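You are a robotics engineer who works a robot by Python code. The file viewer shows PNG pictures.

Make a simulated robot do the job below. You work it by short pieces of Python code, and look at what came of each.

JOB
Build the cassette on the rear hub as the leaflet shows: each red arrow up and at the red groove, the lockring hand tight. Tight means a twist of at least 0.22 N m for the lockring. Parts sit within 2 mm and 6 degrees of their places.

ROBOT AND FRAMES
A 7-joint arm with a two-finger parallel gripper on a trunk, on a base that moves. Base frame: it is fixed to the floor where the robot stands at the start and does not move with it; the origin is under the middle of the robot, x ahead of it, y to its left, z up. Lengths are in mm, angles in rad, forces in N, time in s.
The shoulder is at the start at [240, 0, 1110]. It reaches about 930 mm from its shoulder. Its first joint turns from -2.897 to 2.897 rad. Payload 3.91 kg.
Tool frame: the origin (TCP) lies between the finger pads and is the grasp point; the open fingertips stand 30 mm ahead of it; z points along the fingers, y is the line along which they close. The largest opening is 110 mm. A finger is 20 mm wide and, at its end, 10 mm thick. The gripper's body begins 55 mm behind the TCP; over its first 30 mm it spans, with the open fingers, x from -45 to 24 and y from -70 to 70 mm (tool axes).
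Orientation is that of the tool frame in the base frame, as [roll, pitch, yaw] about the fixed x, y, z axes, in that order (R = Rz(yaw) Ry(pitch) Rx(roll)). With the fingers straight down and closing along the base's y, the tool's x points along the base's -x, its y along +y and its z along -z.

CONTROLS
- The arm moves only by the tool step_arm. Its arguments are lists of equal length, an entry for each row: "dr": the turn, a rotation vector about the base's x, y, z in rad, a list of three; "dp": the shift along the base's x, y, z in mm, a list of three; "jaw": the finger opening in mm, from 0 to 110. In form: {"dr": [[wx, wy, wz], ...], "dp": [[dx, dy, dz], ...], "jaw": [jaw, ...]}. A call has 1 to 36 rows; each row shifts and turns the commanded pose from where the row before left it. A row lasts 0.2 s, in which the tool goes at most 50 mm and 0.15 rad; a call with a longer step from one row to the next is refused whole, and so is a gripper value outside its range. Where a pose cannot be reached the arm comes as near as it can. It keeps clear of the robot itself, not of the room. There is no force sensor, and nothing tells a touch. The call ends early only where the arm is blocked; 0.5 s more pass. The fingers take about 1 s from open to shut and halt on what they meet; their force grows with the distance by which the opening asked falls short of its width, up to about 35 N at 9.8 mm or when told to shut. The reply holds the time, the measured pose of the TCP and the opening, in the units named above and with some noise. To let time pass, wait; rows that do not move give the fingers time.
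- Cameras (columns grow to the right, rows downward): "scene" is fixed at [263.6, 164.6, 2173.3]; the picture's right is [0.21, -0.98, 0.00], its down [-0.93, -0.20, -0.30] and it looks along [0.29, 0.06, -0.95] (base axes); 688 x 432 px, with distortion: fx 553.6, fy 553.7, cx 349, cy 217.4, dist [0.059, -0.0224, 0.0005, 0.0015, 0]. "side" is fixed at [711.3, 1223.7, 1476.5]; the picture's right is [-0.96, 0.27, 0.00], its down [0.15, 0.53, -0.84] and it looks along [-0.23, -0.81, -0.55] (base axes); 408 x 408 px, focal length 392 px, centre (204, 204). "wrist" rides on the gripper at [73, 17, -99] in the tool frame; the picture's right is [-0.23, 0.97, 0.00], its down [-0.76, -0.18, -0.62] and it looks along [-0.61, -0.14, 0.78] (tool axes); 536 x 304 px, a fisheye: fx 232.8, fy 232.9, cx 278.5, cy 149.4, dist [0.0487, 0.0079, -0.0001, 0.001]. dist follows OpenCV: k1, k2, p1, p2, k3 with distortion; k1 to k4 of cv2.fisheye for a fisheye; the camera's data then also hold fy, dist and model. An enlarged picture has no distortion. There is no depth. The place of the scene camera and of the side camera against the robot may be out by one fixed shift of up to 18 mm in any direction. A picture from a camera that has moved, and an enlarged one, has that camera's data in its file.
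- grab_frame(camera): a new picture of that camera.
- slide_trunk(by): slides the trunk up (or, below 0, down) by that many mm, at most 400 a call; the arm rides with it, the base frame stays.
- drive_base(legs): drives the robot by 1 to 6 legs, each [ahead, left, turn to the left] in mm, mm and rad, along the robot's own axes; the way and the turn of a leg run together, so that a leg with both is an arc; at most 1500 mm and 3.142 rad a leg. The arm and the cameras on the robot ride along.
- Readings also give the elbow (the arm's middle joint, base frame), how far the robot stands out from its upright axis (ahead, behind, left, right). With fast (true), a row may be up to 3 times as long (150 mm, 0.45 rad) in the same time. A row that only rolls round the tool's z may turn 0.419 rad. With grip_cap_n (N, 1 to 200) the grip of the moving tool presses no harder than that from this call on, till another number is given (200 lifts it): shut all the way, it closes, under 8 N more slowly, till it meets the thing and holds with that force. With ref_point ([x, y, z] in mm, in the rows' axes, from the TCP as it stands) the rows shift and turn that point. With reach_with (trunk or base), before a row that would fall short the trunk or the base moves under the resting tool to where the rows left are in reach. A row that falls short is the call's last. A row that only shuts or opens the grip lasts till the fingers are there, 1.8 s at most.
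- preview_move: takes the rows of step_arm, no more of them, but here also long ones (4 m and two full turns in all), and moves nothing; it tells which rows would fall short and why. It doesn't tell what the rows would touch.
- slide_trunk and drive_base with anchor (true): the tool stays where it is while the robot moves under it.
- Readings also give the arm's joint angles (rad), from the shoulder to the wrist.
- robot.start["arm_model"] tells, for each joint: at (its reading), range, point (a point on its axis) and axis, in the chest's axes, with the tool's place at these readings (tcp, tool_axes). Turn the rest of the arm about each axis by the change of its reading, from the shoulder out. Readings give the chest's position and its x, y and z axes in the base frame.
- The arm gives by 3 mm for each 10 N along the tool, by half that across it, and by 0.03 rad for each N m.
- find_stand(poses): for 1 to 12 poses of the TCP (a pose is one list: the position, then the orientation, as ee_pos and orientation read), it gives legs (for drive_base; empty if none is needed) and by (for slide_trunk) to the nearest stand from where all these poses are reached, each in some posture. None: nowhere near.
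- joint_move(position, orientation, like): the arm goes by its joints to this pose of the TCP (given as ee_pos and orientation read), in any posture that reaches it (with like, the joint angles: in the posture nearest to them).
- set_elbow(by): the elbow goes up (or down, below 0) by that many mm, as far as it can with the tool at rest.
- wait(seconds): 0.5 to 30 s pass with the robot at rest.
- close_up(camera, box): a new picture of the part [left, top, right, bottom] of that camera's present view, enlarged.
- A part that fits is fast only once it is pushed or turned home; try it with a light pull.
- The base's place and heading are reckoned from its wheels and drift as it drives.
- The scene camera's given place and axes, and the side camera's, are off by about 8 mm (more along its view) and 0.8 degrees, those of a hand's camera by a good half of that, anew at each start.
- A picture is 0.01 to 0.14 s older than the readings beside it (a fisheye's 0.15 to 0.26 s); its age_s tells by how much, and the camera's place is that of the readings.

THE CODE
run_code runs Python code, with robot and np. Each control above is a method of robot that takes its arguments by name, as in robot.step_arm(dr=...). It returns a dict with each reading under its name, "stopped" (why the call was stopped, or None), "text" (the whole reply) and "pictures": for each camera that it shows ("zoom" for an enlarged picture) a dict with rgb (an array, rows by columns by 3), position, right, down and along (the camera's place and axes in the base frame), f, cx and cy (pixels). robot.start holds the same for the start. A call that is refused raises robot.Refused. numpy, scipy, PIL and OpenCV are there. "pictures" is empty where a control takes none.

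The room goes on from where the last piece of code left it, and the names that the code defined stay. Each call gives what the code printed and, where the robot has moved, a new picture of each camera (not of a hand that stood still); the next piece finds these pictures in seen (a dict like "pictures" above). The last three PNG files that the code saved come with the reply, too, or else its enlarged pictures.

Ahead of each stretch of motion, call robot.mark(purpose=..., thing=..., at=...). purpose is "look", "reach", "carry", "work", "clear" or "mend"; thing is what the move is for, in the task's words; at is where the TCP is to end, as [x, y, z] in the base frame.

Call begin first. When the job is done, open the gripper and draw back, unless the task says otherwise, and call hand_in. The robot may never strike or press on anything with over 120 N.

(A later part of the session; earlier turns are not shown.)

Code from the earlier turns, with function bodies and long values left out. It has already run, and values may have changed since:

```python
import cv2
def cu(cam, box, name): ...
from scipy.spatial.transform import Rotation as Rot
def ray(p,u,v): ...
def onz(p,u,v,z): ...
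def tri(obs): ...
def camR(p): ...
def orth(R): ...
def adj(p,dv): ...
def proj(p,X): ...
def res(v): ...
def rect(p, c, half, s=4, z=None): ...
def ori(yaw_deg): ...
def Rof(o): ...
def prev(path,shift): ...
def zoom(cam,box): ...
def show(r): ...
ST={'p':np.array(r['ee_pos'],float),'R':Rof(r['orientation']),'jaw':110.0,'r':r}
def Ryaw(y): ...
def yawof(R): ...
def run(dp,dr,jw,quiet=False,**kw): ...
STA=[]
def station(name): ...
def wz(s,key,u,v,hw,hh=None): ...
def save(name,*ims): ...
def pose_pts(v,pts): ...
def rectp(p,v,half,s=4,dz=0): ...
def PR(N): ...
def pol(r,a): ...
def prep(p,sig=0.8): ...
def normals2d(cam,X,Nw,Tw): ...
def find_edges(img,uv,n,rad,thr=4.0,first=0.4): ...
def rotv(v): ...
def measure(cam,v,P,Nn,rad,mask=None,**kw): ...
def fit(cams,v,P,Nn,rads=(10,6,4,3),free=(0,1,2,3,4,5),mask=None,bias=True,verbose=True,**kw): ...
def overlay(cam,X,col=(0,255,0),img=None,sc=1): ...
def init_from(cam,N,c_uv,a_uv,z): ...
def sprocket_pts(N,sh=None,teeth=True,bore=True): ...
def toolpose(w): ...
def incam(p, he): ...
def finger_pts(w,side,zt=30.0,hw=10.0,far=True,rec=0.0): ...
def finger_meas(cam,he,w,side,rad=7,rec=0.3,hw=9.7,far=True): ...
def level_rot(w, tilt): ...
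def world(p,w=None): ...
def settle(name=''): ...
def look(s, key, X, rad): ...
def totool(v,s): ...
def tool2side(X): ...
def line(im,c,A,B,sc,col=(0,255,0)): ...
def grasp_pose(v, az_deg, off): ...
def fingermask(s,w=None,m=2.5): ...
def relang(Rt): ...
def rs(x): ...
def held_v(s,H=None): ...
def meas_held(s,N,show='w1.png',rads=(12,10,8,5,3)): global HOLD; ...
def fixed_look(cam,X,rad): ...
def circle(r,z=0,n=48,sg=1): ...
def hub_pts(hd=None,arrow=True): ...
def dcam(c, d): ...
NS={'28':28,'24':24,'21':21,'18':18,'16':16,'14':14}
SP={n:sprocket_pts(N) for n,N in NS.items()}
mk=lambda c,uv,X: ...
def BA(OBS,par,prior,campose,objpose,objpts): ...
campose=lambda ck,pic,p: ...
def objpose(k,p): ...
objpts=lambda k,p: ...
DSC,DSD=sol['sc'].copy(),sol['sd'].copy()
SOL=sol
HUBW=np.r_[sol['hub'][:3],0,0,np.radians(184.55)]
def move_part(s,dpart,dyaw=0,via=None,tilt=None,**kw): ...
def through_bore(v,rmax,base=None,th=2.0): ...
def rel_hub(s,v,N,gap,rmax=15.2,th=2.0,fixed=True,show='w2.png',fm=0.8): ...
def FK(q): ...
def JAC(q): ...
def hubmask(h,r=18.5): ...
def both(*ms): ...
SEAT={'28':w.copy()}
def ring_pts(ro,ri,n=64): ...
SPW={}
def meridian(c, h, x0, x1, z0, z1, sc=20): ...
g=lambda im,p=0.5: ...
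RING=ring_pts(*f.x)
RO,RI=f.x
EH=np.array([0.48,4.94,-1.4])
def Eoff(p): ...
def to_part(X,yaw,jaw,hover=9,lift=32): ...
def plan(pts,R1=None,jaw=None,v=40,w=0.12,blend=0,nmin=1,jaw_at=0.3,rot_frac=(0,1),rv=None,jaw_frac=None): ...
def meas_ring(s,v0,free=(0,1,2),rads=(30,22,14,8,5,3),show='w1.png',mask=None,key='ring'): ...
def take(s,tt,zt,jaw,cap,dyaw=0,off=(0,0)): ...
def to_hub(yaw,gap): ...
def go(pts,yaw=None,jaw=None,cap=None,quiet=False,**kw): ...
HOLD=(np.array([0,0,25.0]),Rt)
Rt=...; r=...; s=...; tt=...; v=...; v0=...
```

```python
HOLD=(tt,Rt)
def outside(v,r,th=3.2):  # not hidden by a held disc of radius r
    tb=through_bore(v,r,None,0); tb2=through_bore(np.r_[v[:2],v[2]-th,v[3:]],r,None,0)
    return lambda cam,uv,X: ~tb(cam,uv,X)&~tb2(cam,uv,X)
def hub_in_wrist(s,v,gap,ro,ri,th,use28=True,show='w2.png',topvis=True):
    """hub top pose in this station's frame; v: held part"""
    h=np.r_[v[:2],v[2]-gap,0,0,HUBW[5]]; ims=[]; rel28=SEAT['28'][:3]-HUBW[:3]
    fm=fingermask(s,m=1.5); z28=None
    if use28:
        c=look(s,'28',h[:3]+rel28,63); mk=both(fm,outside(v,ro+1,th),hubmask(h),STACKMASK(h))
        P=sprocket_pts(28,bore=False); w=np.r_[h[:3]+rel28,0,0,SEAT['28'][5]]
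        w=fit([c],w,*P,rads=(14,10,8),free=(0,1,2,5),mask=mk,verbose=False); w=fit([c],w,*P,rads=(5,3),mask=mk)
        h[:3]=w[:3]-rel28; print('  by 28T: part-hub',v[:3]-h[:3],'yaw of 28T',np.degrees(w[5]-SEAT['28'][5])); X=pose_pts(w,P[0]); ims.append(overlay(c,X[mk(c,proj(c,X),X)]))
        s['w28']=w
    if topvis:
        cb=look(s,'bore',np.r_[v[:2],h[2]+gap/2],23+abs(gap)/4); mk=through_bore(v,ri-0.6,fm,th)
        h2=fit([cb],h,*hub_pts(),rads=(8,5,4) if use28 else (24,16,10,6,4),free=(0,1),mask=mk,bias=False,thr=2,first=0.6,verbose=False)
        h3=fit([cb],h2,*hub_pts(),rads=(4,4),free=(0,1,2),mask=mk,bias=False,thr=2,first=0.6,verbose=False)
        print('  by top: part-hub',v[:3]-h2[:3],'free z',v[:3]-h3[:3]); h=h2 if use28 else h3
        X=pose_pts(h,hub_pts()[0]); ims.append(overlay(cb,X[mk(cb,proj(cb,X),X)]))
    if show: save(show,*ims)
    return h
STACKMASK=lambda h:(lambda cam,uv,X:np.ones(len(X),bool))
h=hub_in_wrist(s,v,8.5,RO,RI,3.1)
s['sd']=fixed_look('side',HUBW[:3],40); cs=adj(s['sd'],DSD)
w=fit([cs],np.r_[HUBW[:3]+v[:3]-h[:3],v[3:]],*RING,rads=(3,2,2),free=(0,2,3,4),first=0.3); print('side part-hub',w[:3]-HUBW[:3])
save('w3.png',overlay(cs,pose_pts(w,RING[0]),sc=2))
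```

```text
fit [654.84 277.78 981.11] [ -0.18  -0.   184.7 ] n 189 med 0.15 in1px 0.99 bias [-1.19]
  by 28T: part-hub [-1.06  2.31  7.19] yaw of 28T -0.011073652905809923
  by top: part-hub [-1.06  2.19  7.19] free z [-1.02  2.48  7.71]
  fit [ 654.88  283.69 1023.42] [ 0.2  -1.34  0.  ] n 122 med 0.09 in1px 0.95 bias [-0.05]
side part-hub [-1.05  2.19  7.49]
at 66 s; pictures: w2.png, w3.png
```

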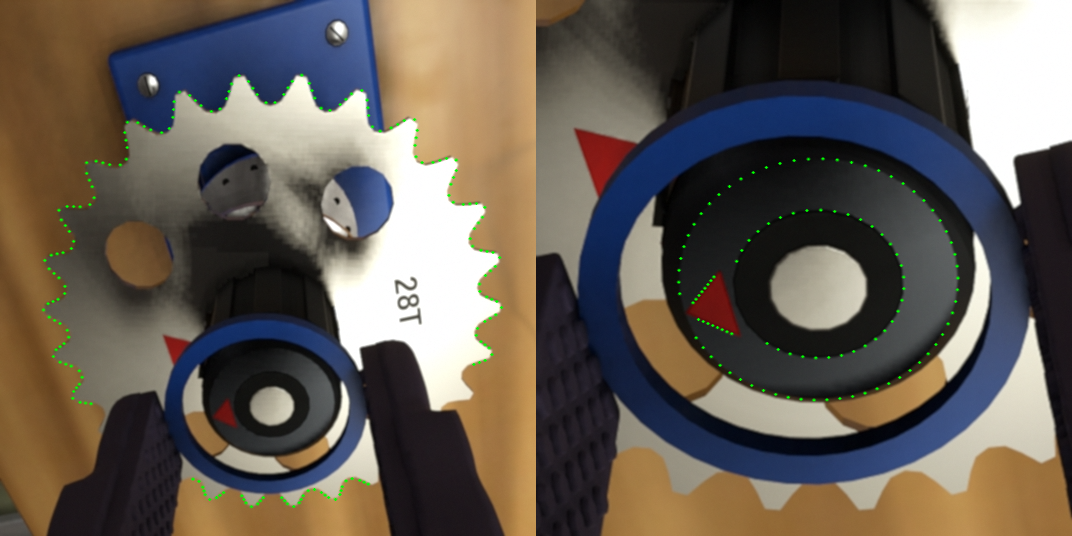

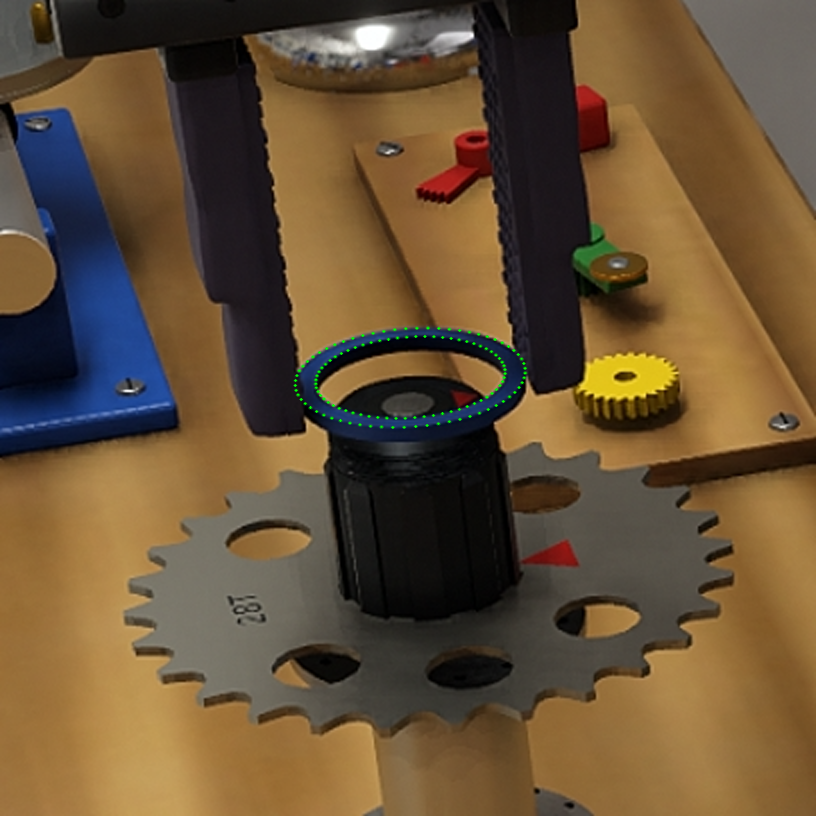

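```python
d=v[:3]-h[:3]; d[2]=7.4
r=move_part(s,[-d[0],-d[1],-3.6-d[2]],via=[0,0,8],v=5,blend=2)
s=settle('thread sp5')
v0=np.r_[s['tp']+s['R'].apply(HOLD[0]),v[3:]]
hm=hubmask(np.r_[v0[:2],v0[2]+3.6],16.3)
v,tt,Rt=meas_ring(s,v0,free=(0,1,2,3,4),rads=(10,8,8,5,3),mask=both(fingermask(s,m=1.5),hm),show=None); HOLD=(tt,Rt)
h=hub_in_wrist(s,v,-3.6,RO,RI,3.1)
```

```text
t 67.2 cmd [ 656.52  274.37 1039.33] yaw 94.70 | read-cmd [ 0.38  0.23 -0.93] [ 0.1   0.21 -0.16] open 42.2 q [ 1.29  1.82 -1.37  1.99 -1.26  1.65 -0.93] elbow [368.2, 64.1, 1203.6] chest z 1111.4
[20 thread sp5] tool [ 656.41  277.09 1039.07] yaw 94.74 tool-cmd [-0.11  2.72 -0.26] [0.27 0.12 0.04] read-tool [ 0.59 -2.49 -0.67] open 42.2
  fit [ 656.36  277.68 1012.63] [ 0.43 -1.38  0.  ] n 77 med 0.23 in1px 0.87 bias [-0.]
ring in tool [ 0.46  0.05 26.45] [-1.51  0.04]
  fit [654.21 278.61 980.38] [ -0.15  -0.12 184.75] n 195 med 0.16 in1px 0.97 bias [-1.18]
  by 28T: part-hub [ 1.97 -1.26 -4.49] yaw of 28T 0.0353301033974459
  by top: part-hub [ 2.02 -1.29 -4.49] free z [ 2.05 -1.07 -4.11]
at 68 s; pictures: scene, wrist, side, w2.png
```

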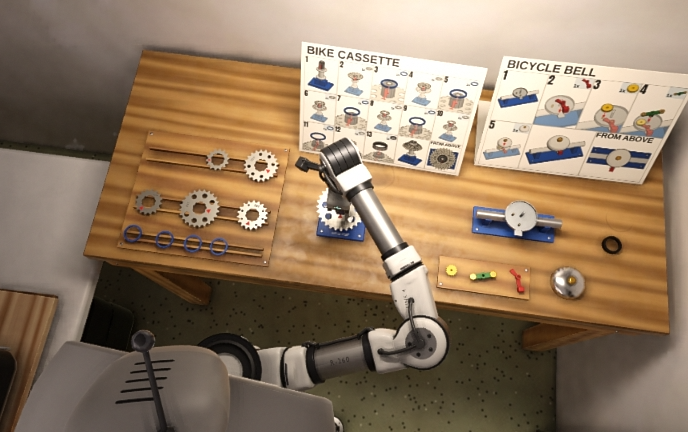

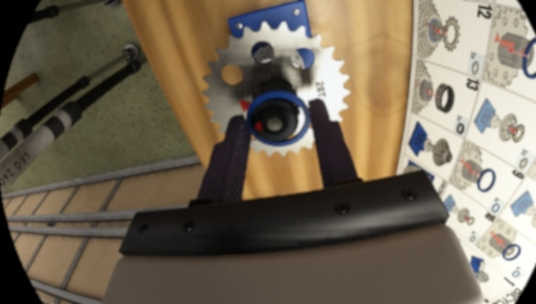

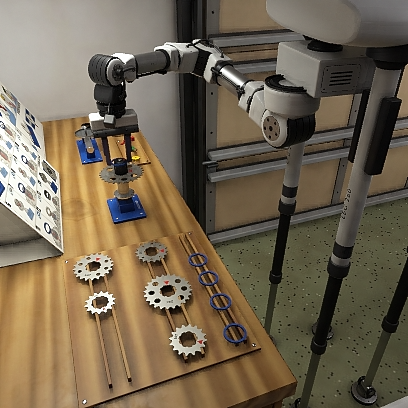

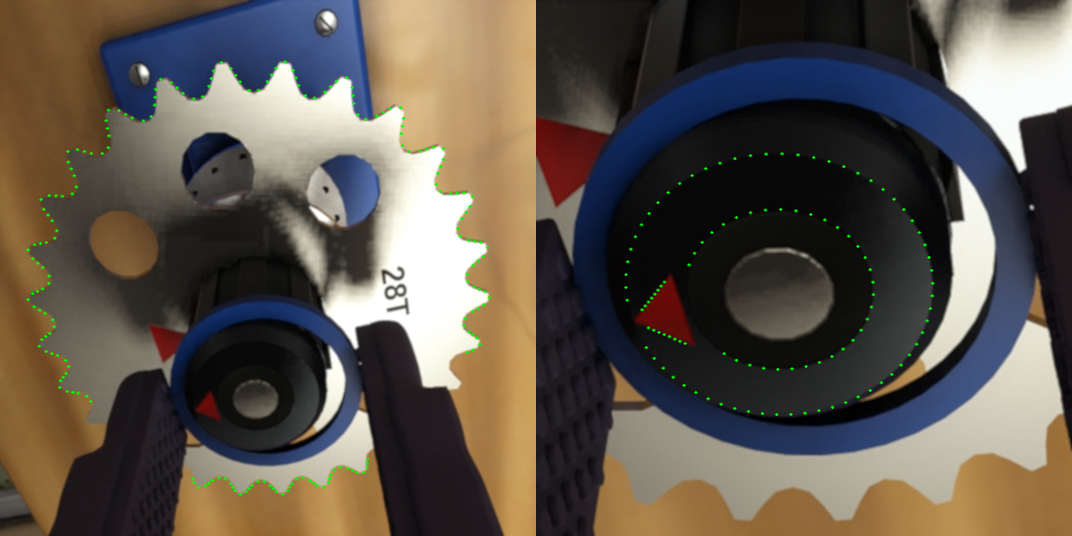

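```python
ERR=[np.array(e) for e in [(-0.71,5.01,-1.55),(0.2,5.04,-2.32),(0.94,4.82,-1.63),(0.95,4.2,-1.35),(0.58,5.02,-1.18),(-0.25,5.6,-1.18),(0.07,5.5,-0.95),(-0.57,6.66,-0.66)]]
ELOG=[]
def note_err(s,d):
    e=HUBW[:3]+d-s['R'].apply(HOLD[0])-s['cmd_p']; ERR.append(e); r_=s['r']
    fk=FK(r_['joint angles'])[0]+r_['chest position']-s['cmd_p']; ELOG.append((len(STA)-1,e,fk))
    print('  err',e,'mean',np.mean(ERR[-10:],0),'fk-cmd',fk,'q',r_['joint angles']); return e
def centre(s,d,z,dyaw=0,L=2.5,**kw):
    e=ERR[-1]; m=np.mean(ERR[-10:],0); step=np.array([0,0,z])-d
    rho=np.exp(-np.linalg.norm(step)/L); step=step+(1-rho)*(e-m)
    print('  step',step); return move_part(s,step,dyaw,quiet=True,**kw)
def check_ring(name,gap):
    global HOLD,s,v,h
    s=settle(name); v0=held_v(s); v0[5]=0
    Rw=s['R']*HOLD[1]; n=Rw.apply([0,0,1.]); v0[3:5]=[-n[1],n[0]]
    mk=fingermask(s,m=1.5)
    if gap<1: mk=both(mk,hubmask(np.r_[v0[:2],v0[2]-gap],16.3))
    v,tt,Rt=meas_ring(s,v0,free=(0,1,2,3,4),rads=(20,14,8,5,3) if gap>1 else (10,8,8,5,3),mask=mk,show=None); HOLD=(tt,Rt)
    h=hub_in_wrist(s,v,gap,RO,RI,3.1); d=v[:3]-h[:3]+[0,0.1,0.2]; note_err(s,d); print('OFFSET',d); return d
d=v[:3]-h[:3]+[0,0.1,0.2]; note_err(s,d)
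print(FK(STA[19]['r']['joint angles'])[0]+STA[19]['r']['chest position']-STA[19]['cmd_p'],STA[19]['r']['joint angles'])
r=centre(s,d,-4.3,v=3)
d=check_ring('thread sp5 b',-4.3)
```

```text
err [ 1.49  5.35 -1.25] mean [ 0.3   5.24 -1.34] fk-cmd [ 1.97  2.71 -1.49] q [1.295, 1.815, -1.374, 1.988, -1.26, 1.648, -0.925]
[ 0.13  4.8  -0.25] [1.295, 1.831, -1.349, 1.99, -1.237, 1.66, -0.916]
  step [-1.3   1.25  0.05]
[21 thread sp5 b] tool [ 655.72  278.93 1038.41] yaw 94.72 tool-cmd [ 0.5   3.3  -0.98] [0.17 0.16 0.02] read-tool [ 0.08 -0.33  1.19] open 42.2
  fit [ 655.65  279.44 1011.92] [ 0.3  -1.27  0.  ] n 82 med 0.21 in1px 0.9 bias [-0.]
ring in tool [ 0.43  0.04 26.49] [-1.44  0.01]
  fit [655.22 279.24 980.11] [ -0.2   -0.06 184.74] n 195 med 0.16 in1px 0.96 bias [-1.15]
  by 28T: part-hub [ 0.24 -0.12 -4.93] yaw of 28T 0.021766116946537278
  by top: part-hub [ 0.27 -0.21 -4.93] free z [ 0.31  0.12 -4.36]
  err [ 1.05  5.25 -1.69] mean [ 0.37  5.25 -1.38] fk-cmd [ 1.47  3.08 -1.34] q [1.297, 1.817, -1.372, 1.997, -1.26, 1.646, -0.918]
OFFSET [ 0.27 -0.11 -4.73]
at 69 s; pictures: scene, wrist, side, w2.png
```

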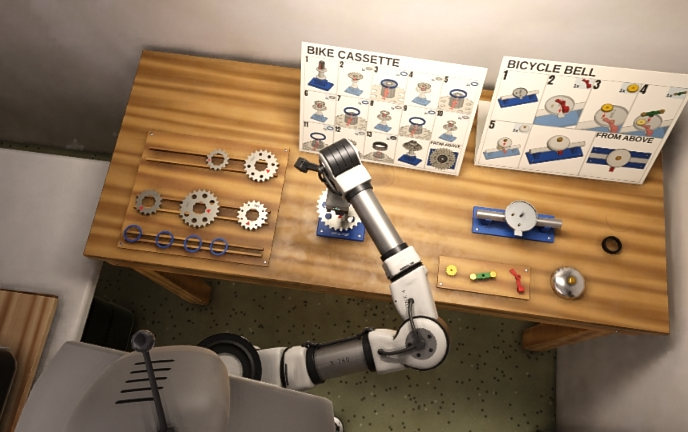

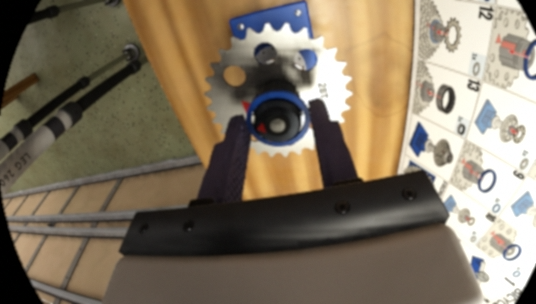

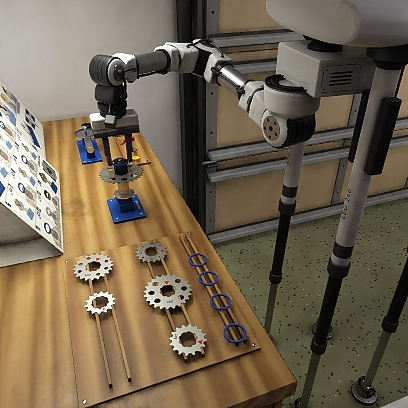

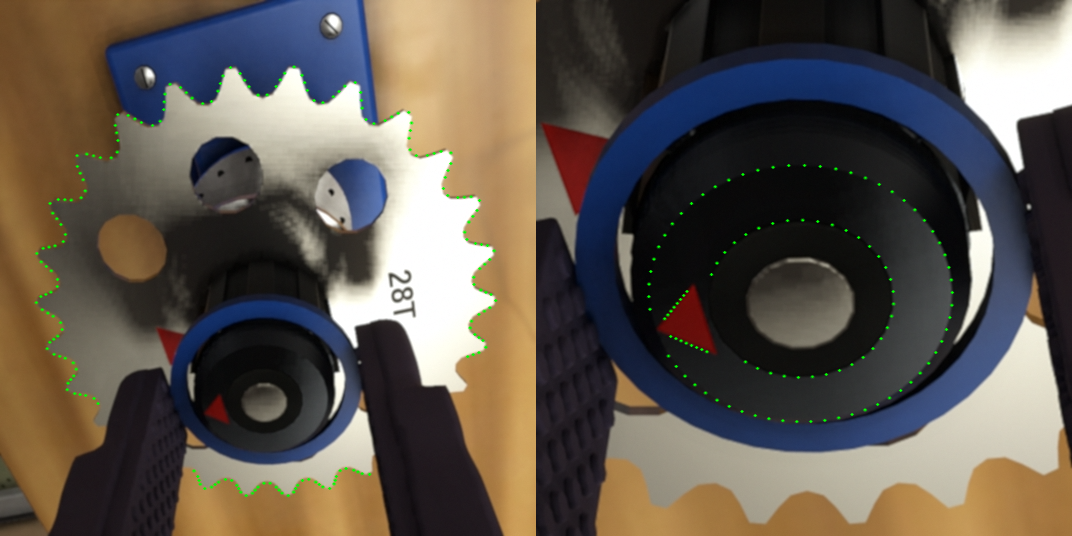

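```python
def seat_ring(name,zexp):
    global s
    s=settle(name); rel28=SEAT['28'][:3]-HUBW[:3]
    c=look(s,'seat',h[:3]+[0,0,zexp],32); mk=both(hubmask(h,17.6),fingermask(s,m=1.5))
    w=fit([c],np.r_[h[:2],h[2]+zexp,0,0,0],*RING,rads=(8,5,3),free=(0,1,2),mask=mk,first=0.3,bias=False); print('wrist seat',w[:3]-h[:3])
    s['sd']=fixed_look('side',HUBW[:3]+[0,0,zexp],40); cs=adj(s['sd'],DSD); mk2=hubmask(HUBW,17.6)
    w2=fit([cs],np.r_[HUBW[:3]+w[:3]-h[:3],0,0,0],*RING,rads=(3,2,2),free=(0,2),first=0.3,mask=mk2); print('side seat',w2[:3]-HUBW[:3])
    X=pose_pts(w,RING[0]); save('w3.png',overlay(c,X[mk(c,proj(c,X),X)]),cv2.resize(g(cs['rgb'],0.7),(536,536),interpolation=cv2.INTER_CUBIC))
    return w[:3]-h[:3]
r=run([[0,0,0]],[[0,0,0]],[110])
SEAT['s1']=seat_ring('rel sp5',-33.6)
```

```text
t 70.0 cmd [ 655.22  275.62 1039.39] yaw 94.70 | read-cmd [0.68 2.98 0.21] [ 0.1   0.21 -0.16] open 109.7 q [ 1.3   1.82 -1.37  2.   -1.26  1.65 -0.92] elbow [367.1, 61.6, 1206.2] chest z 1111.4
[22 rel sp5] tool [ 655.72  278.93 1038.4 ] yaw 94.72 tool-cmd [ 0.5   3.31 -0.98] [0.18 0.16 0.02] read-tool [ 0.18 -0.33  1.2 ] open 109.7
  fit [655.66 279.31 982.45] [0. 0. 0.] n 50 med 0.27 in1px 0.88 bias [-0.]
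wrist seat [  0.28  -0.34 -34.4 ]
  fit [656.28 281.15 982.17] [0. 0. 0.] n 58 med 0.07 in1px 1.0 bias [-0.04]
side seat [  0.35  -0.34 -33.77]
at 71 s; pictures: scene, wrist, side, w3.png
```

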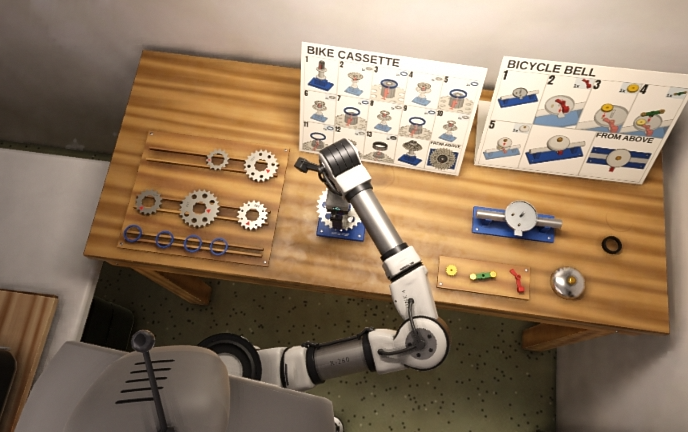

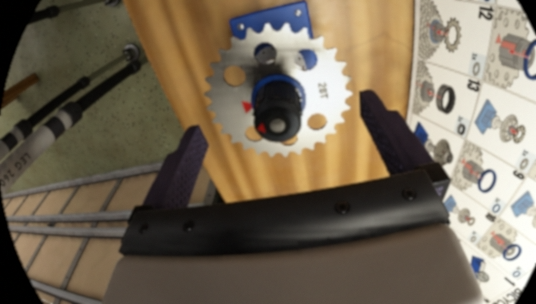

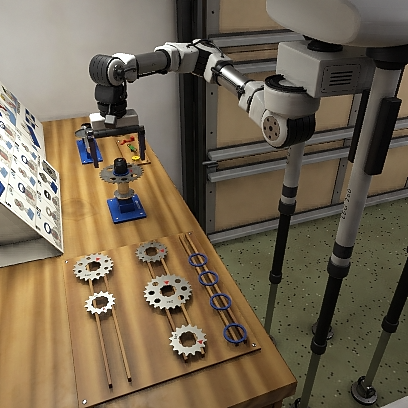

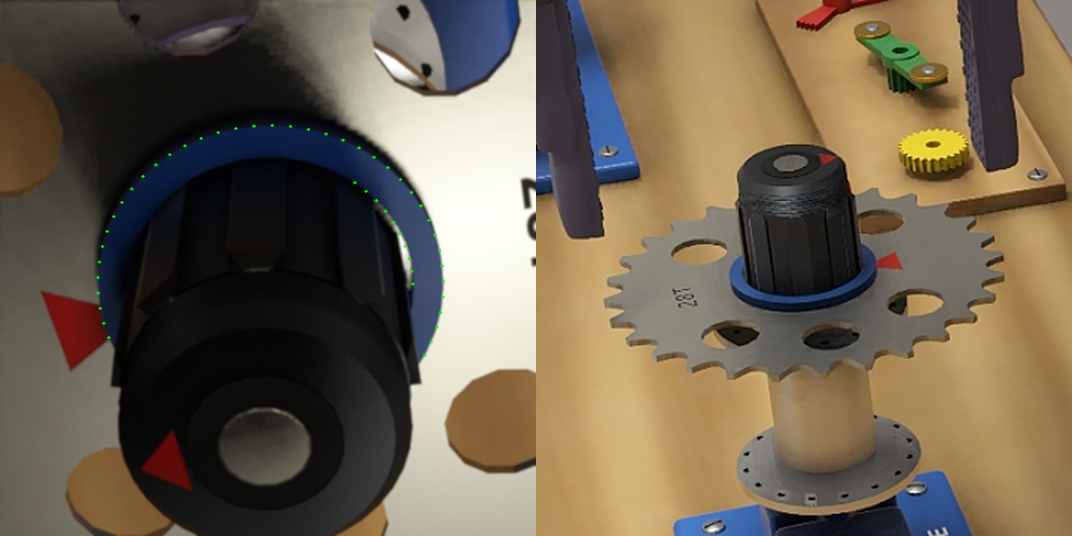

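```python
def part_w(n): return np.r_[SOL[n][:2],SOL['zs'][0],0,0,SOL[n][2]]
def meas_spr(s,n,hover=9,show='w1.png'):
    N=NS[n]; v0=part_w(n); v0[:3]=s['tp']+[0,0,-30-hover]; c=look(s,'spr',v0[:3],PR(N)+7); mk=fingermask(s)
    v=fit([c],v0,*SP[n],rads=(16,12,8),free=(0,1,2),mask=mk,verbose=False)
    v=fit([c],v,*SP[n],rads=(8,5,3),mask=mk); tt,Rt=totool(v,s); print('in tool',tt,relang(Rt))
    if show: save(show,overlay(c,pose_pts(v,SP[n][0])))
    return v,tt,Rt
robot.mark(purpose='reach',thing='24T sprocket',at=(part_w('24')[:3]+[0,0,25]).round().tolist())
r=to_part(part_w('24')[:3],129.6,110)
s=settle('pre 24'); v,tt,Rt=meas_spr(s,'24')
```

```text
t 73.7 cmd [610.6  633.88 919.21] yaw 129.60 | read-cmd [-1.7   2.02 -0.11] [-0.12 -0.22 -0.17] open 109.7 q [ 0.41  1.76 -1.66  2.02 -1.44  1.41 -0.67] elbow [579.8, 277.5, 1174.6] chest z 1111.4
[23 pre 24] tool [607.02 637.01 917.8 ] yaw 129.59 tool-cmd [-3.58  3.12 -1.41] [-0.06 -0.21 -0.01] read-tool [ 1.88 -1.21  1.  ] open 109.7
  fit [608.3  636.45 879.  ] [ -0.05  -0.1  264.7 ] n 288 med 0.23 in1px 0.97 bias [-0.33]
in tool [-1.12  0.55 38.81] [  0.08   0.09 135.11]
at 74 s; pictures: scene, wrist, side, w1.png
```

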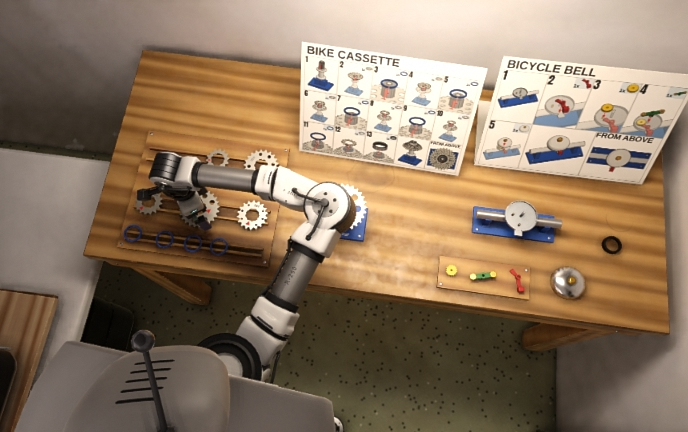

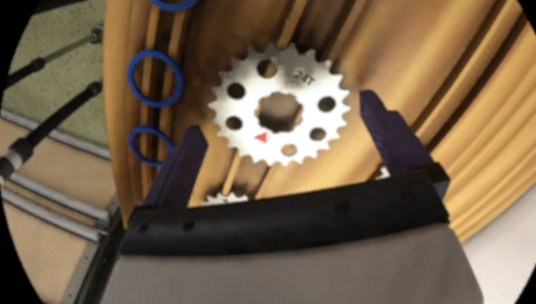

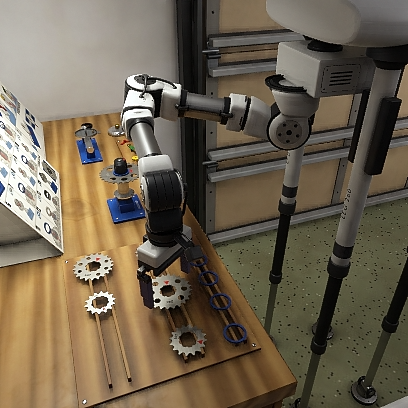

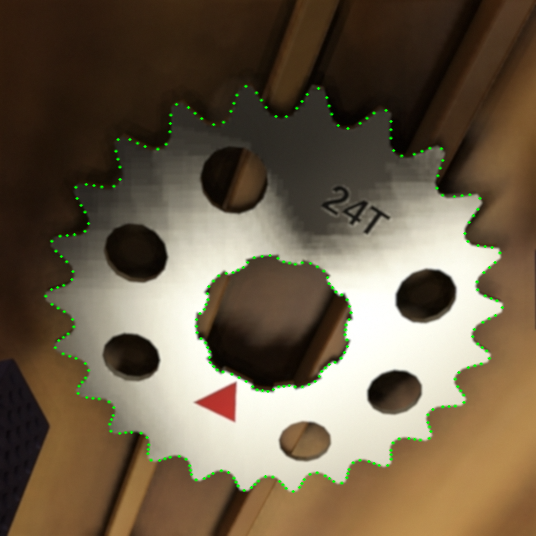

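```python
def check_spr(name,n,gap,use28=False,fixed=True,show='w2.png'):
    global HOLD,s,v,h
    N=NS[n]; s=settle(name); v0=held_v(s); c=look(s,'held',v0[:3],PR(N)+6); mk=fingermask(s)
    if gap<1.5: mk=both(mk,hubmask(np.r_[v0[:2],v0[2]-gap-1],15.6))
    v=fit([c],v0,*SP[n],rads=(14,10,8,5,3),mask=mk); tt,Rt=totool(v,s); HOLD=(tt,Rt); print('held in tool',tt,relang(Rt))
    X=pose_pts(v,SP[n][0]); ims=[overlay(c,X[mk(c,proj(c,X),X)])]
    # fixed cameras
    cb=look(s,'bore',np.r_[v[:2],v[2]-gap/2],21+abs(gap)/4); mb=through_bore(v,15.4,fingermask(s,m=1),2.0)
    h=np.r_[v[:2],v[2]-gap,0,0,HUBW[5]]
    h=fit([cb],h,*hub_pts(),rads=(36,24,16,10,6),free=(0,1),mask=mb,verbose=False,first=0.6,thr=2.5,bias=False)
    h=fit([cb],h,*hub_pts(),rads=(6,4,4),free=(0,1,2),mask=mb,bias=False,thr=2,first=0.6); dw=v[:3]-h[:3]
    s['sc']=fixed_look('scene',HUBW[:3],PR(N)+12); s['sd']=fixed_look('side',HUBW[:3],PR(N)+12); cs=[adj(s['sc'],DSC),adj(s['sd'],DSD)]
    w=np.r_[HUBW[:3]+dw,v[3:]]; sT=dict(s); sT['tp']=s['tp']+w[:3]-v[:3]; ms=both(fingermask(sT,m=1.5),lambda cam,uv,X:np.hypot(*(X[:,:2]-w[:2]).T)>20)
    w=fit(cs[1:],w,*SP[n],rads=(3,2.5,2),free=(0,2,5),mask=ms); ds=w[:3]-HUBW[:3]
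    # height from the side camera, then the hand camera again at that height
    for it in range(2):
        h[2]=v[2]-ds[2]; h=fit([cb],h,*hub_pts(),rads=(6,4),free=(0,1),mask=mb,bias=False,thr=2,first=0.6,verbose=False); d=v[:3]-h[:3]
        w[1]=HUBW[1]+d[1]; w=fit(cs[1:],w,*SP[n],rads=(2.5,2),free=(0,2,5),mask=ms,verbose=False); ds=w[:3]-HUBW[:3]
    dy=np.degrees(v[5]-HUBW[5]); dy=(dy+180)%360-180; dys=(np.degrees(w[5]-HUBW[5])+180)%360-180
    print('wrist alone',dw,'| wrist at side height',d,'| side',ds,'| yaw',dy,dys,'tilt',np.degrees(v[3:5]))
    X=pose_pts(h,hub_pts()[0]); ims+=[overlay(cb,X[mb(cb,proj(cb,X),X)]),overlay(cs[1],pose_pts(w,SP[n][0]))]
    if show: save(show,*ims)
    d=np.array([(d[0]+ds[0])/2,d[1],ds[2]]); note_err(s,d); print('OFFSET',d,'yaw',(dy+dys)/2); return d,(dy+dys)/2
r=take(s,tt,23.0,94,20)
HOLD=(np.array([0,0,24.0]),Rt)
if 97.5<r['opening']<101.5:
    robot.mark(purpose='carry',thing='24T sprocket',at=[656,281,1041])
    EH=np.mean(ERR[-10:],0)
    r=to_hub(184.6-relang(Rt)[2],7)
    d,dy=check_spr('hub 24','24',7)
```

```text
t 76.4 cmd [611.79 633.35 903.41] yaw 129.60 | read-cmd [-0.69  2.35 -0.81] [-0.2  -0.12 -0.17] open 99.8 q [ 0.4   1.74 -1.69  2.01 -1.47  1.4  -0.67] elbow [581.4, 280.2, 1167.2] chest z 1111.4
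t 80.4 cmd [ 655.56  276.25 1048.31] yaw 49.49 | read-cmd [-0.56  0.85 -1.11] [ 0.02 -0.06 -0.22] open 99.8 q [ 1.31  1.87 -1.37  1.99 -1.22  1.62 -0.14] elbow [364.1, 66.6, 1218.0] chest z 1108.3
[24 hub 24] tool [ 654.64  277.69 1047.25] yaw 49.39 tool-cmd [-0.92  1.43 -1.06] [-0.03  0.03 -0.1 ] read-tool [ 0.36 -0.79  0.45] open 99.8
  fit [ 654.46  277.42 1023.63] [  0.04  -0.04 184.46] n 230 med 0.28 in1px 0.93 bias [-0.65]
held in tool [-0.31  0.04 23.62] [ -0.     0.1  135.06]
  fit [ 655.06  277.87 1016.41] [  0.     0.   184.55] n 74 med 0.4 in1px 0.77 bias [-0.]
  fit [ 655.49  281.04 1023.44] [  0.04  -0.04 184.24] n 126 med 0.14 in1px 0.96 bias [-0.44]
wrist alone [-0.6  -0.46  7.22] | wrist at side height [-0.42 -0.33  7.55] | side [-0.44 -0.33  7.57] | yaw -0.09449501873399413 -0.3120103408232069 tilt [ 0.04 -0.04]
  err [ 0.12  5.18 -1.19] mean [ 0.46  5.26 -1.34] fk-cmd [-0.77  3.07 -1.3 ] q [1.307, 1.866, -1.37, 1.99, -1.22, 1.627, -0.14]
OFFSET [-0.43 -0.33  7.57] yaw -0.2032526797786005
at 81 s; pictures: scene, wrist, side, w2.png
```

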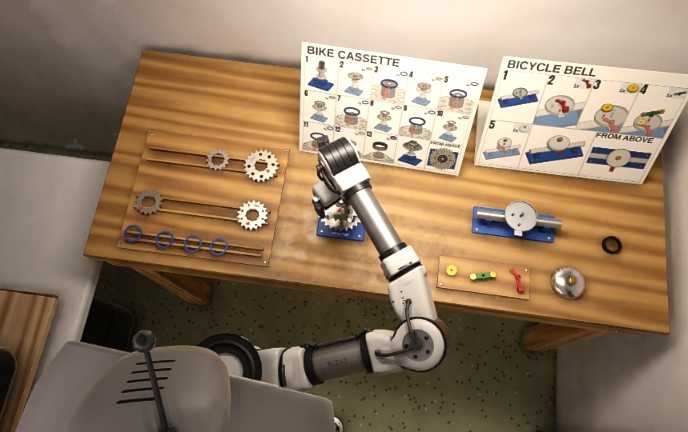

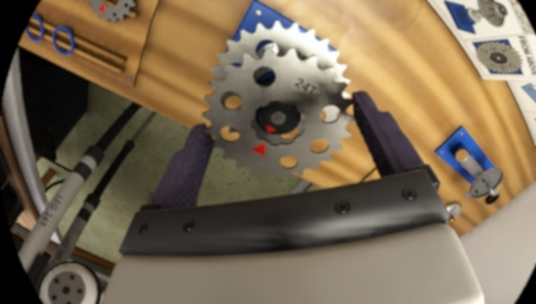

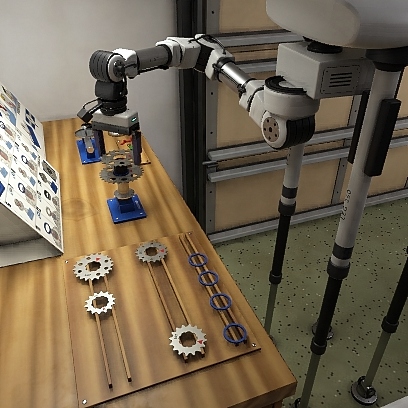

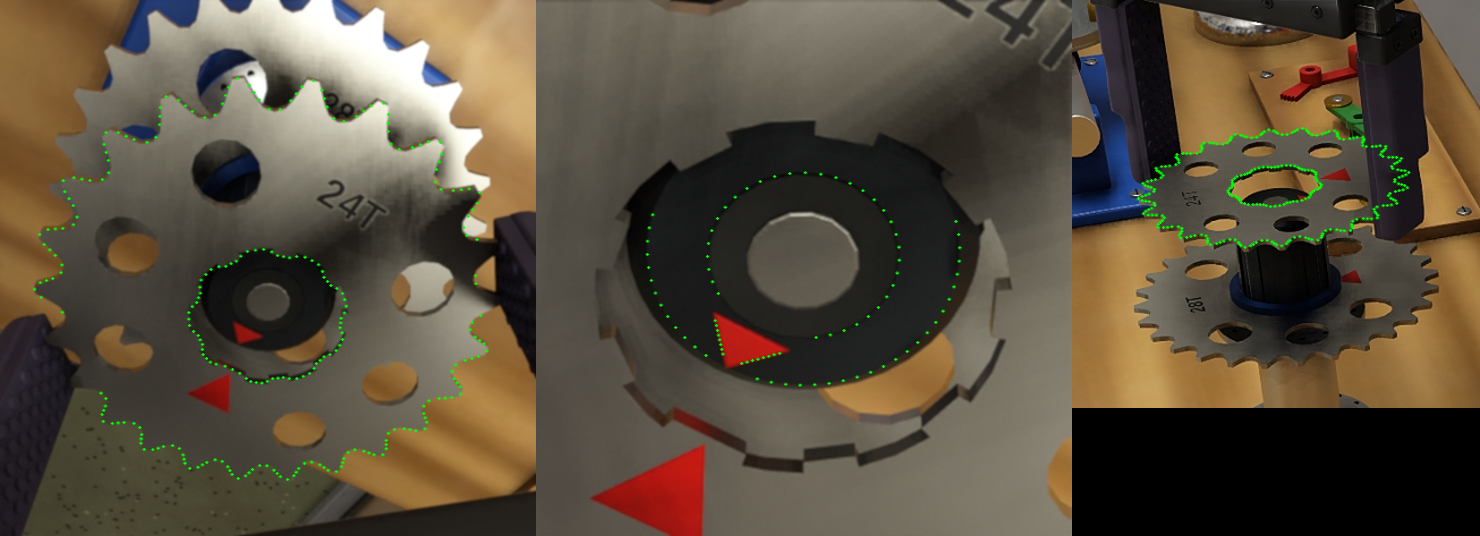

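```python
r=centre(s,d,0.9,dyaw=-dy+0.1,v=3,nmin=2)
d,dy=check_spr('on 24','24',0.9)
```

```text
step [ 0.12  0.26 -6.52]
[25 on 24] tool [ 654.68  278.32 1040.1 ] yaw 49.83 tool-cmd [-1.    1.81 -1.68] [ 0.09 -0.03  0.03] read-tool [ 1.42 -1.12  0.8 ] open 99.8
  fit [ 654.54  278.1  1016.49] [  0.21  -0.11 184.86] n 238 med 0.27 in1px 0.93 bias [-0.58]
held in tool [-0.29  0.04 23.62] [  0.02   0.14 135.03]
  fit [ 654.89  278.52 1015.83] [  0.     0.   184.55] n 96 med 0.55 in1px 0.67 bias [0.]
  fit [ 655.5   281.09 1016.66] [  0.21  -0.11 184.83] n 126 med 0.16 in1px 0.98 bias [-0.23]
wrist alone [-0.35 -0.41  0.65] | wrist at side height [-0.3  -0.38  0.74] | side [-0.43 -0.38  0.74] | yaw 0.3071031391219208 0.277815721198607 tilt [ 0.21 -0.11]
  err [ 0.03  4.82 -1.49] mean [ 0.44  5.24 -1.26] fk-cmd [-0.22  2.98 -1.44] q [1.306, 1.857, -1.381, 1.997, -1.234, 1.618, -0.145]
OFFSET [-0.37 -0.38  0.74] yaw 0.2924594301602639
at 82 s; pictures: scene, wrist, side, w2.png
```

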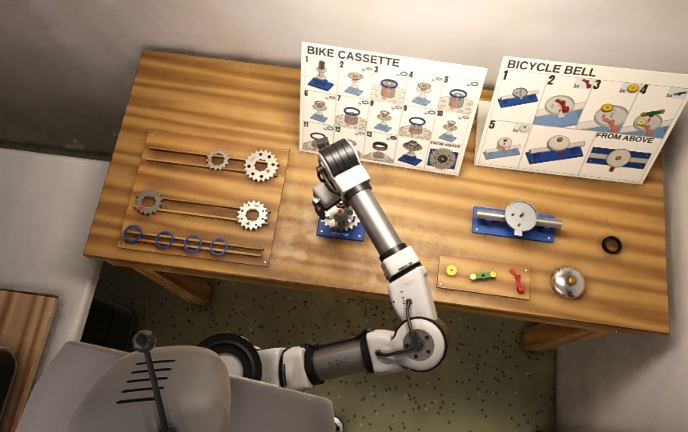

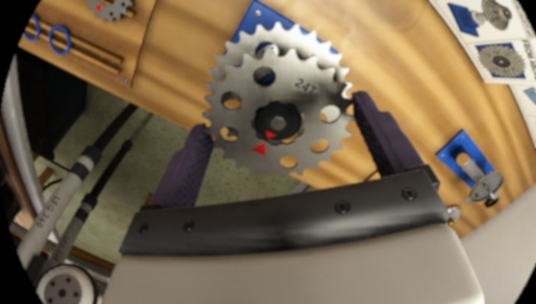

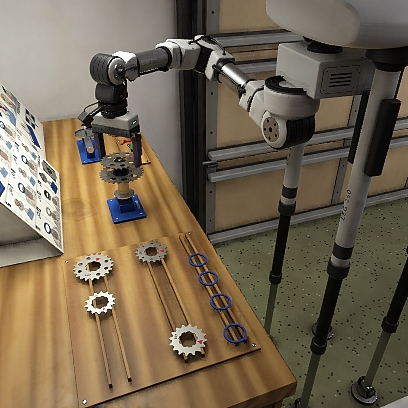

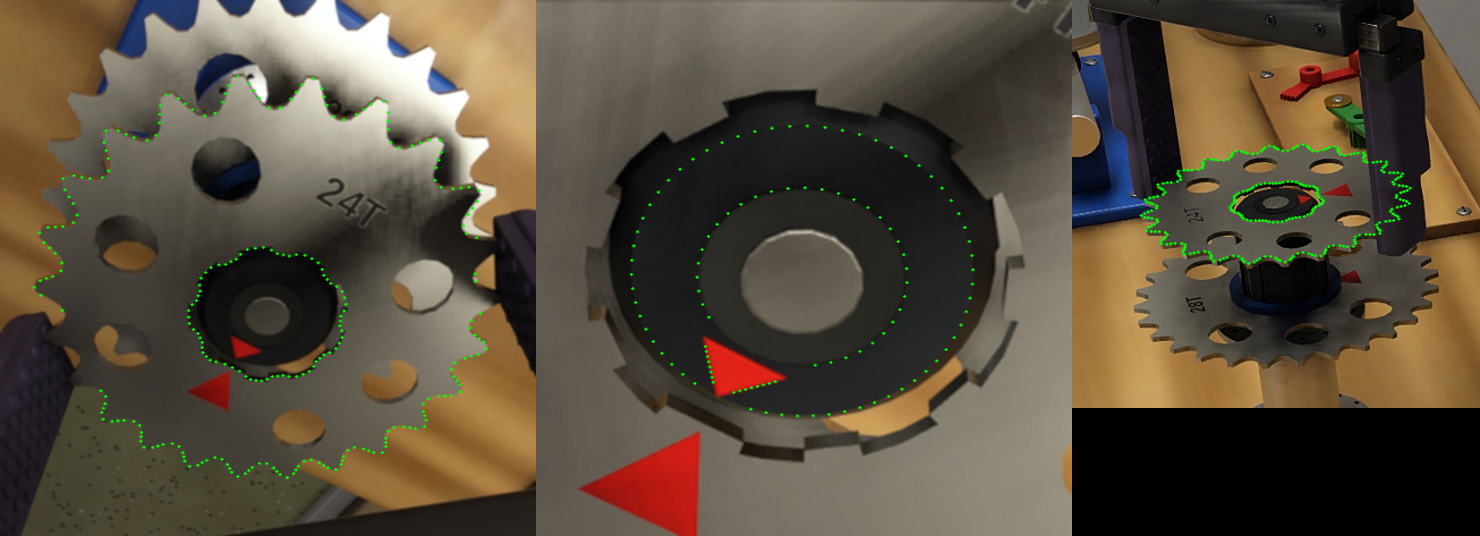

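```python
def seat_spr(name,n,zexp):
    global s
    s=settle(name); N=NS[n]; Pt=sprocket_pts(N,bore=False)
    c=look(s,'seat',h[:3]+[0,0,zexp],PR(N)+14); mk=both(hubmask(h,18),fingermask(s,m=1.5))
    w=fit([c],np.r_[h[:2],h[2]+zexp,0,0,HUBW[5]],*Pt,rads=(10,8,5,3),mask=mk); print('wrist seat',w[:3]-h[:3],'yaw',np.degrees(w[5]-HUBW[5]),'tilt',np.degrees(w[3:5]))
    s['sd']=fixed_look('side',HUBW[:3]+[0,0,zexp],66); cs=adj(s['sd'],DSD); sT=dict(s); sT['tp']=s['tp']+HUBW[:3]-h[:3]; mk2=both(hubmask(HUBW,18),fingermask(sT))
    w2=fit([cs],np.r_[HUBW[:3]+w[:3]-h[:3],w[3:]],*Pt,rads=(3,2,2),free=(0,2,5),mask=mk2); print('side seat',w2[:3]-HUBW[:3],np.degrees(w2[5]-HUBW[5]))
    X=pose_pts(w,Pt[0]); save('w3.png',overlay(c,X[mk(c,proj(c,X),X)]),cv2.resize(g(cs['rgb'],0.7),(536,536),interpolation=cv2.INTER_CUBIC))
    return w2
r=run([[0,0,0]],[[0,0,0]],[110])
SEAT['24']=seat_spr('rel 24','24',-31.8)
```

```text
t 83.2 cmd [ 655.68  276.51 1041.79] yaw 49.80 | read-cmd [ 0.42  0.99 -0.89] [-0.06 -0.07 -0.12] open 110.0 q [ 1.31  1.86 -1.38  2.   -1.23  1.62 -0.14] elbow [362.7, 65.2, 1217.7] chest z 1108.4
[26 rel 24] tool [ 654.68  278.62 1040.  ] yaw 49.83 tool-cmd [-1.    2.11 -1.78] [ 0.08 -0.03  0.03] read-tool [ 1.42 -1.12  0.8 ] open 110.0
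  fit [655.38 278.8  984.75] [ -0.04   0.19 183.97] n 179 med 0.27 in1px 0.91 bias [-1.17]
wrist seat [  0.54   0.32 -30.99] yaw -0.5792849869307566 tilt [-0.04  0.19]
  fit [656.03 281.82 984.45] [ -0.04   0.19 183.77] n 160 med 0.17 in1px 0.95 bias [-0.33]
side seat [  0.09   0.32 -31.48] -0.7779098739564834
at 84 s; pictures: scene, wrist, side, w3.png
```

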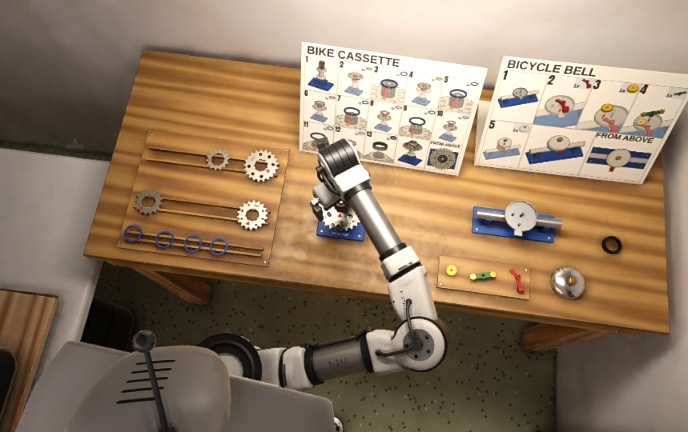

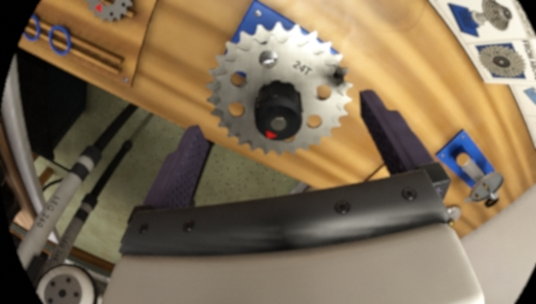

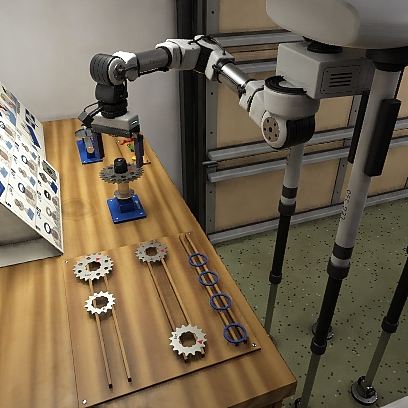

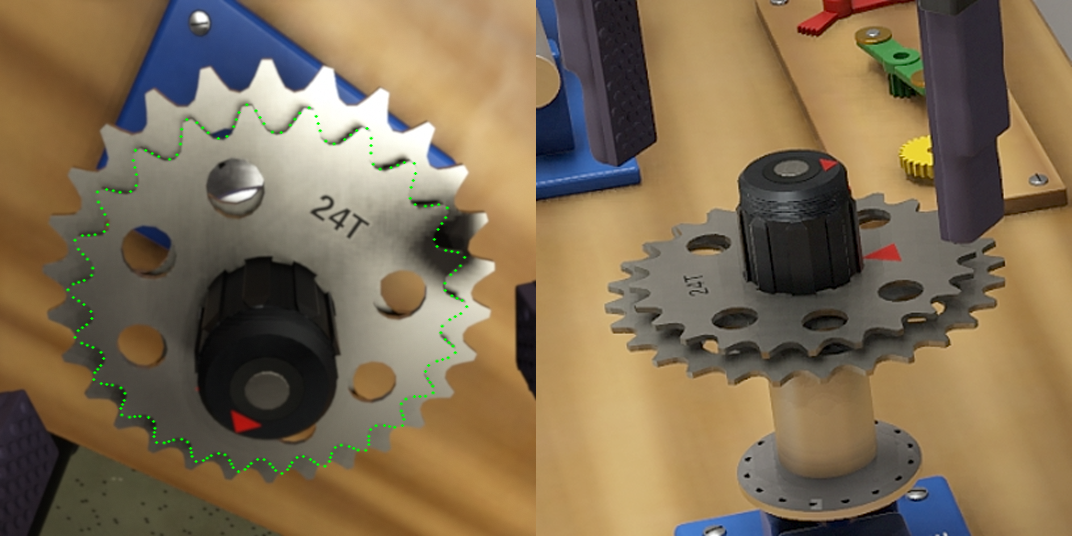

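```python
def fetch_ring(n,label):
    global s,v,tt,Rt,HOLD,EH,d
    robot.mark(purpose='reach',thing=label,at=(SPW[n][:3]+[0,0,25]).round().tolist())
    r=to_part(SPW[n][:3],94.7,58)
    if r['stopped']: return False
    s=settle('pre '+n); v0=SPW[n].copy(); v0[:3]=s['tp']+[0,0,-39]
    v,tt,Rt=meas_ring(s,v0)
    if np.abs(tt-[0,0,39]).max()>4: print('unexpected'); return False
    r=take(s,tt,24.0,37,15); HOLD=(np.array([0,0,25.2]),Rt)
    if not 41<r['opening']<43: print('bad grip'); return False
    robot.mark(purpose='carry',thing=label,at=[656,281,1037]); EH=np.mean(ERR[-10:],0)
    r=to_hub(94.7,8)
    if r['stopped']: return False
    d=check_ring('hub '+n,8); return True
fetch_ring('sp4','second spacer')
```

```text
t 86.8 cmd [525.24 557.76 920.54] yaw 94.70 | read-cmd [-0.74  2.74 -1.44] [-0.12  0.02 -0.05] open 66.3 q [ 0.64  1.82 -1.62  2.38 -1.43  1.35  0.07] elbow [543.8, 206.9, 1199.4] chest z 1108.4
[27 pre sp4] tool [523.39 560.36 919.95] yaw 94.77 tool-cmd [-1.85  2.6  -0.59] [-0.03  0.04  0.07] read-tool [ 1.01  0.04 -1.05] open 58.0
  fit [523.27 559.32 881.31] [0. 0. 0.] n 129 med 0.34 in1px 0.96 bias [-0.]
ring in tool [-1.01 -0.17 38.64] [-0.04  0.03]
t 90.3 cmd [525.14 556.73 905.9 ] yaw 94.70 | read-cmd [-0.64  1.17 -0.7 ] [-0.12  0.02 -0.05] open 42.0 q [ 0.64  1.81 -1.66  2.39 -1.47  1.34  0.07] elbow [541.6, 206.6, 1191.0] chest z 1108.4
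t 93.7 cmd [ 655.5   276.26 1050.39] yaw 94.70 | read-cmd [-1.1   1.84 -1.69] [-0.13  0.14 -0.05] open 42.0 q [ 1.28  1.77 -1.31  1.99 -1.28  1.72 -0.9 ] elbow [371.9, 60.3, 1187.4] chest z 1108.4
[28 hub sp4] tool [ 653.46  279.05 1048.74] yaw 94.88 tool-cmd [-2.03  2.8  -1.66] [-0.02  0.02  0.18] read-tool [ 0.94 -0.75  0.16] open 42.0
  fit [ 653.32  280.5  1024.39] [ 0.47 -1.    0.  ] n 107 med 0.23 in1px 0.94 bias [-0.]
ring in tool [ 1.46 -0.01 24.35] [-1.06  0.41]
  fit [654.46 278.47 979.92] [ -0.22  -0.03 184.77] n 181 med 0.15 in1px 0.99 bias [-1.21]
  by 28T: part-hub [-1.32  1.7   7.73] yaw of 28T 0.05936323945777554
  by top: part-hub [-1.33  1.6   7.73] free z [-1.29  1.87  8.22]
  err [-0.74  5.5  -2.18] mean [ 0.27  5.31 -1.31] fk-cmd [-0.93  4.52 -1.18] q [1.281, 1.772, -1.307, 1.99, -1.278, 1.724, -0.901]
OFFSET [-1.33  1.7   7.93]
at 94 s; pictures: scene, wrist, side, w1.png, w2.png
```

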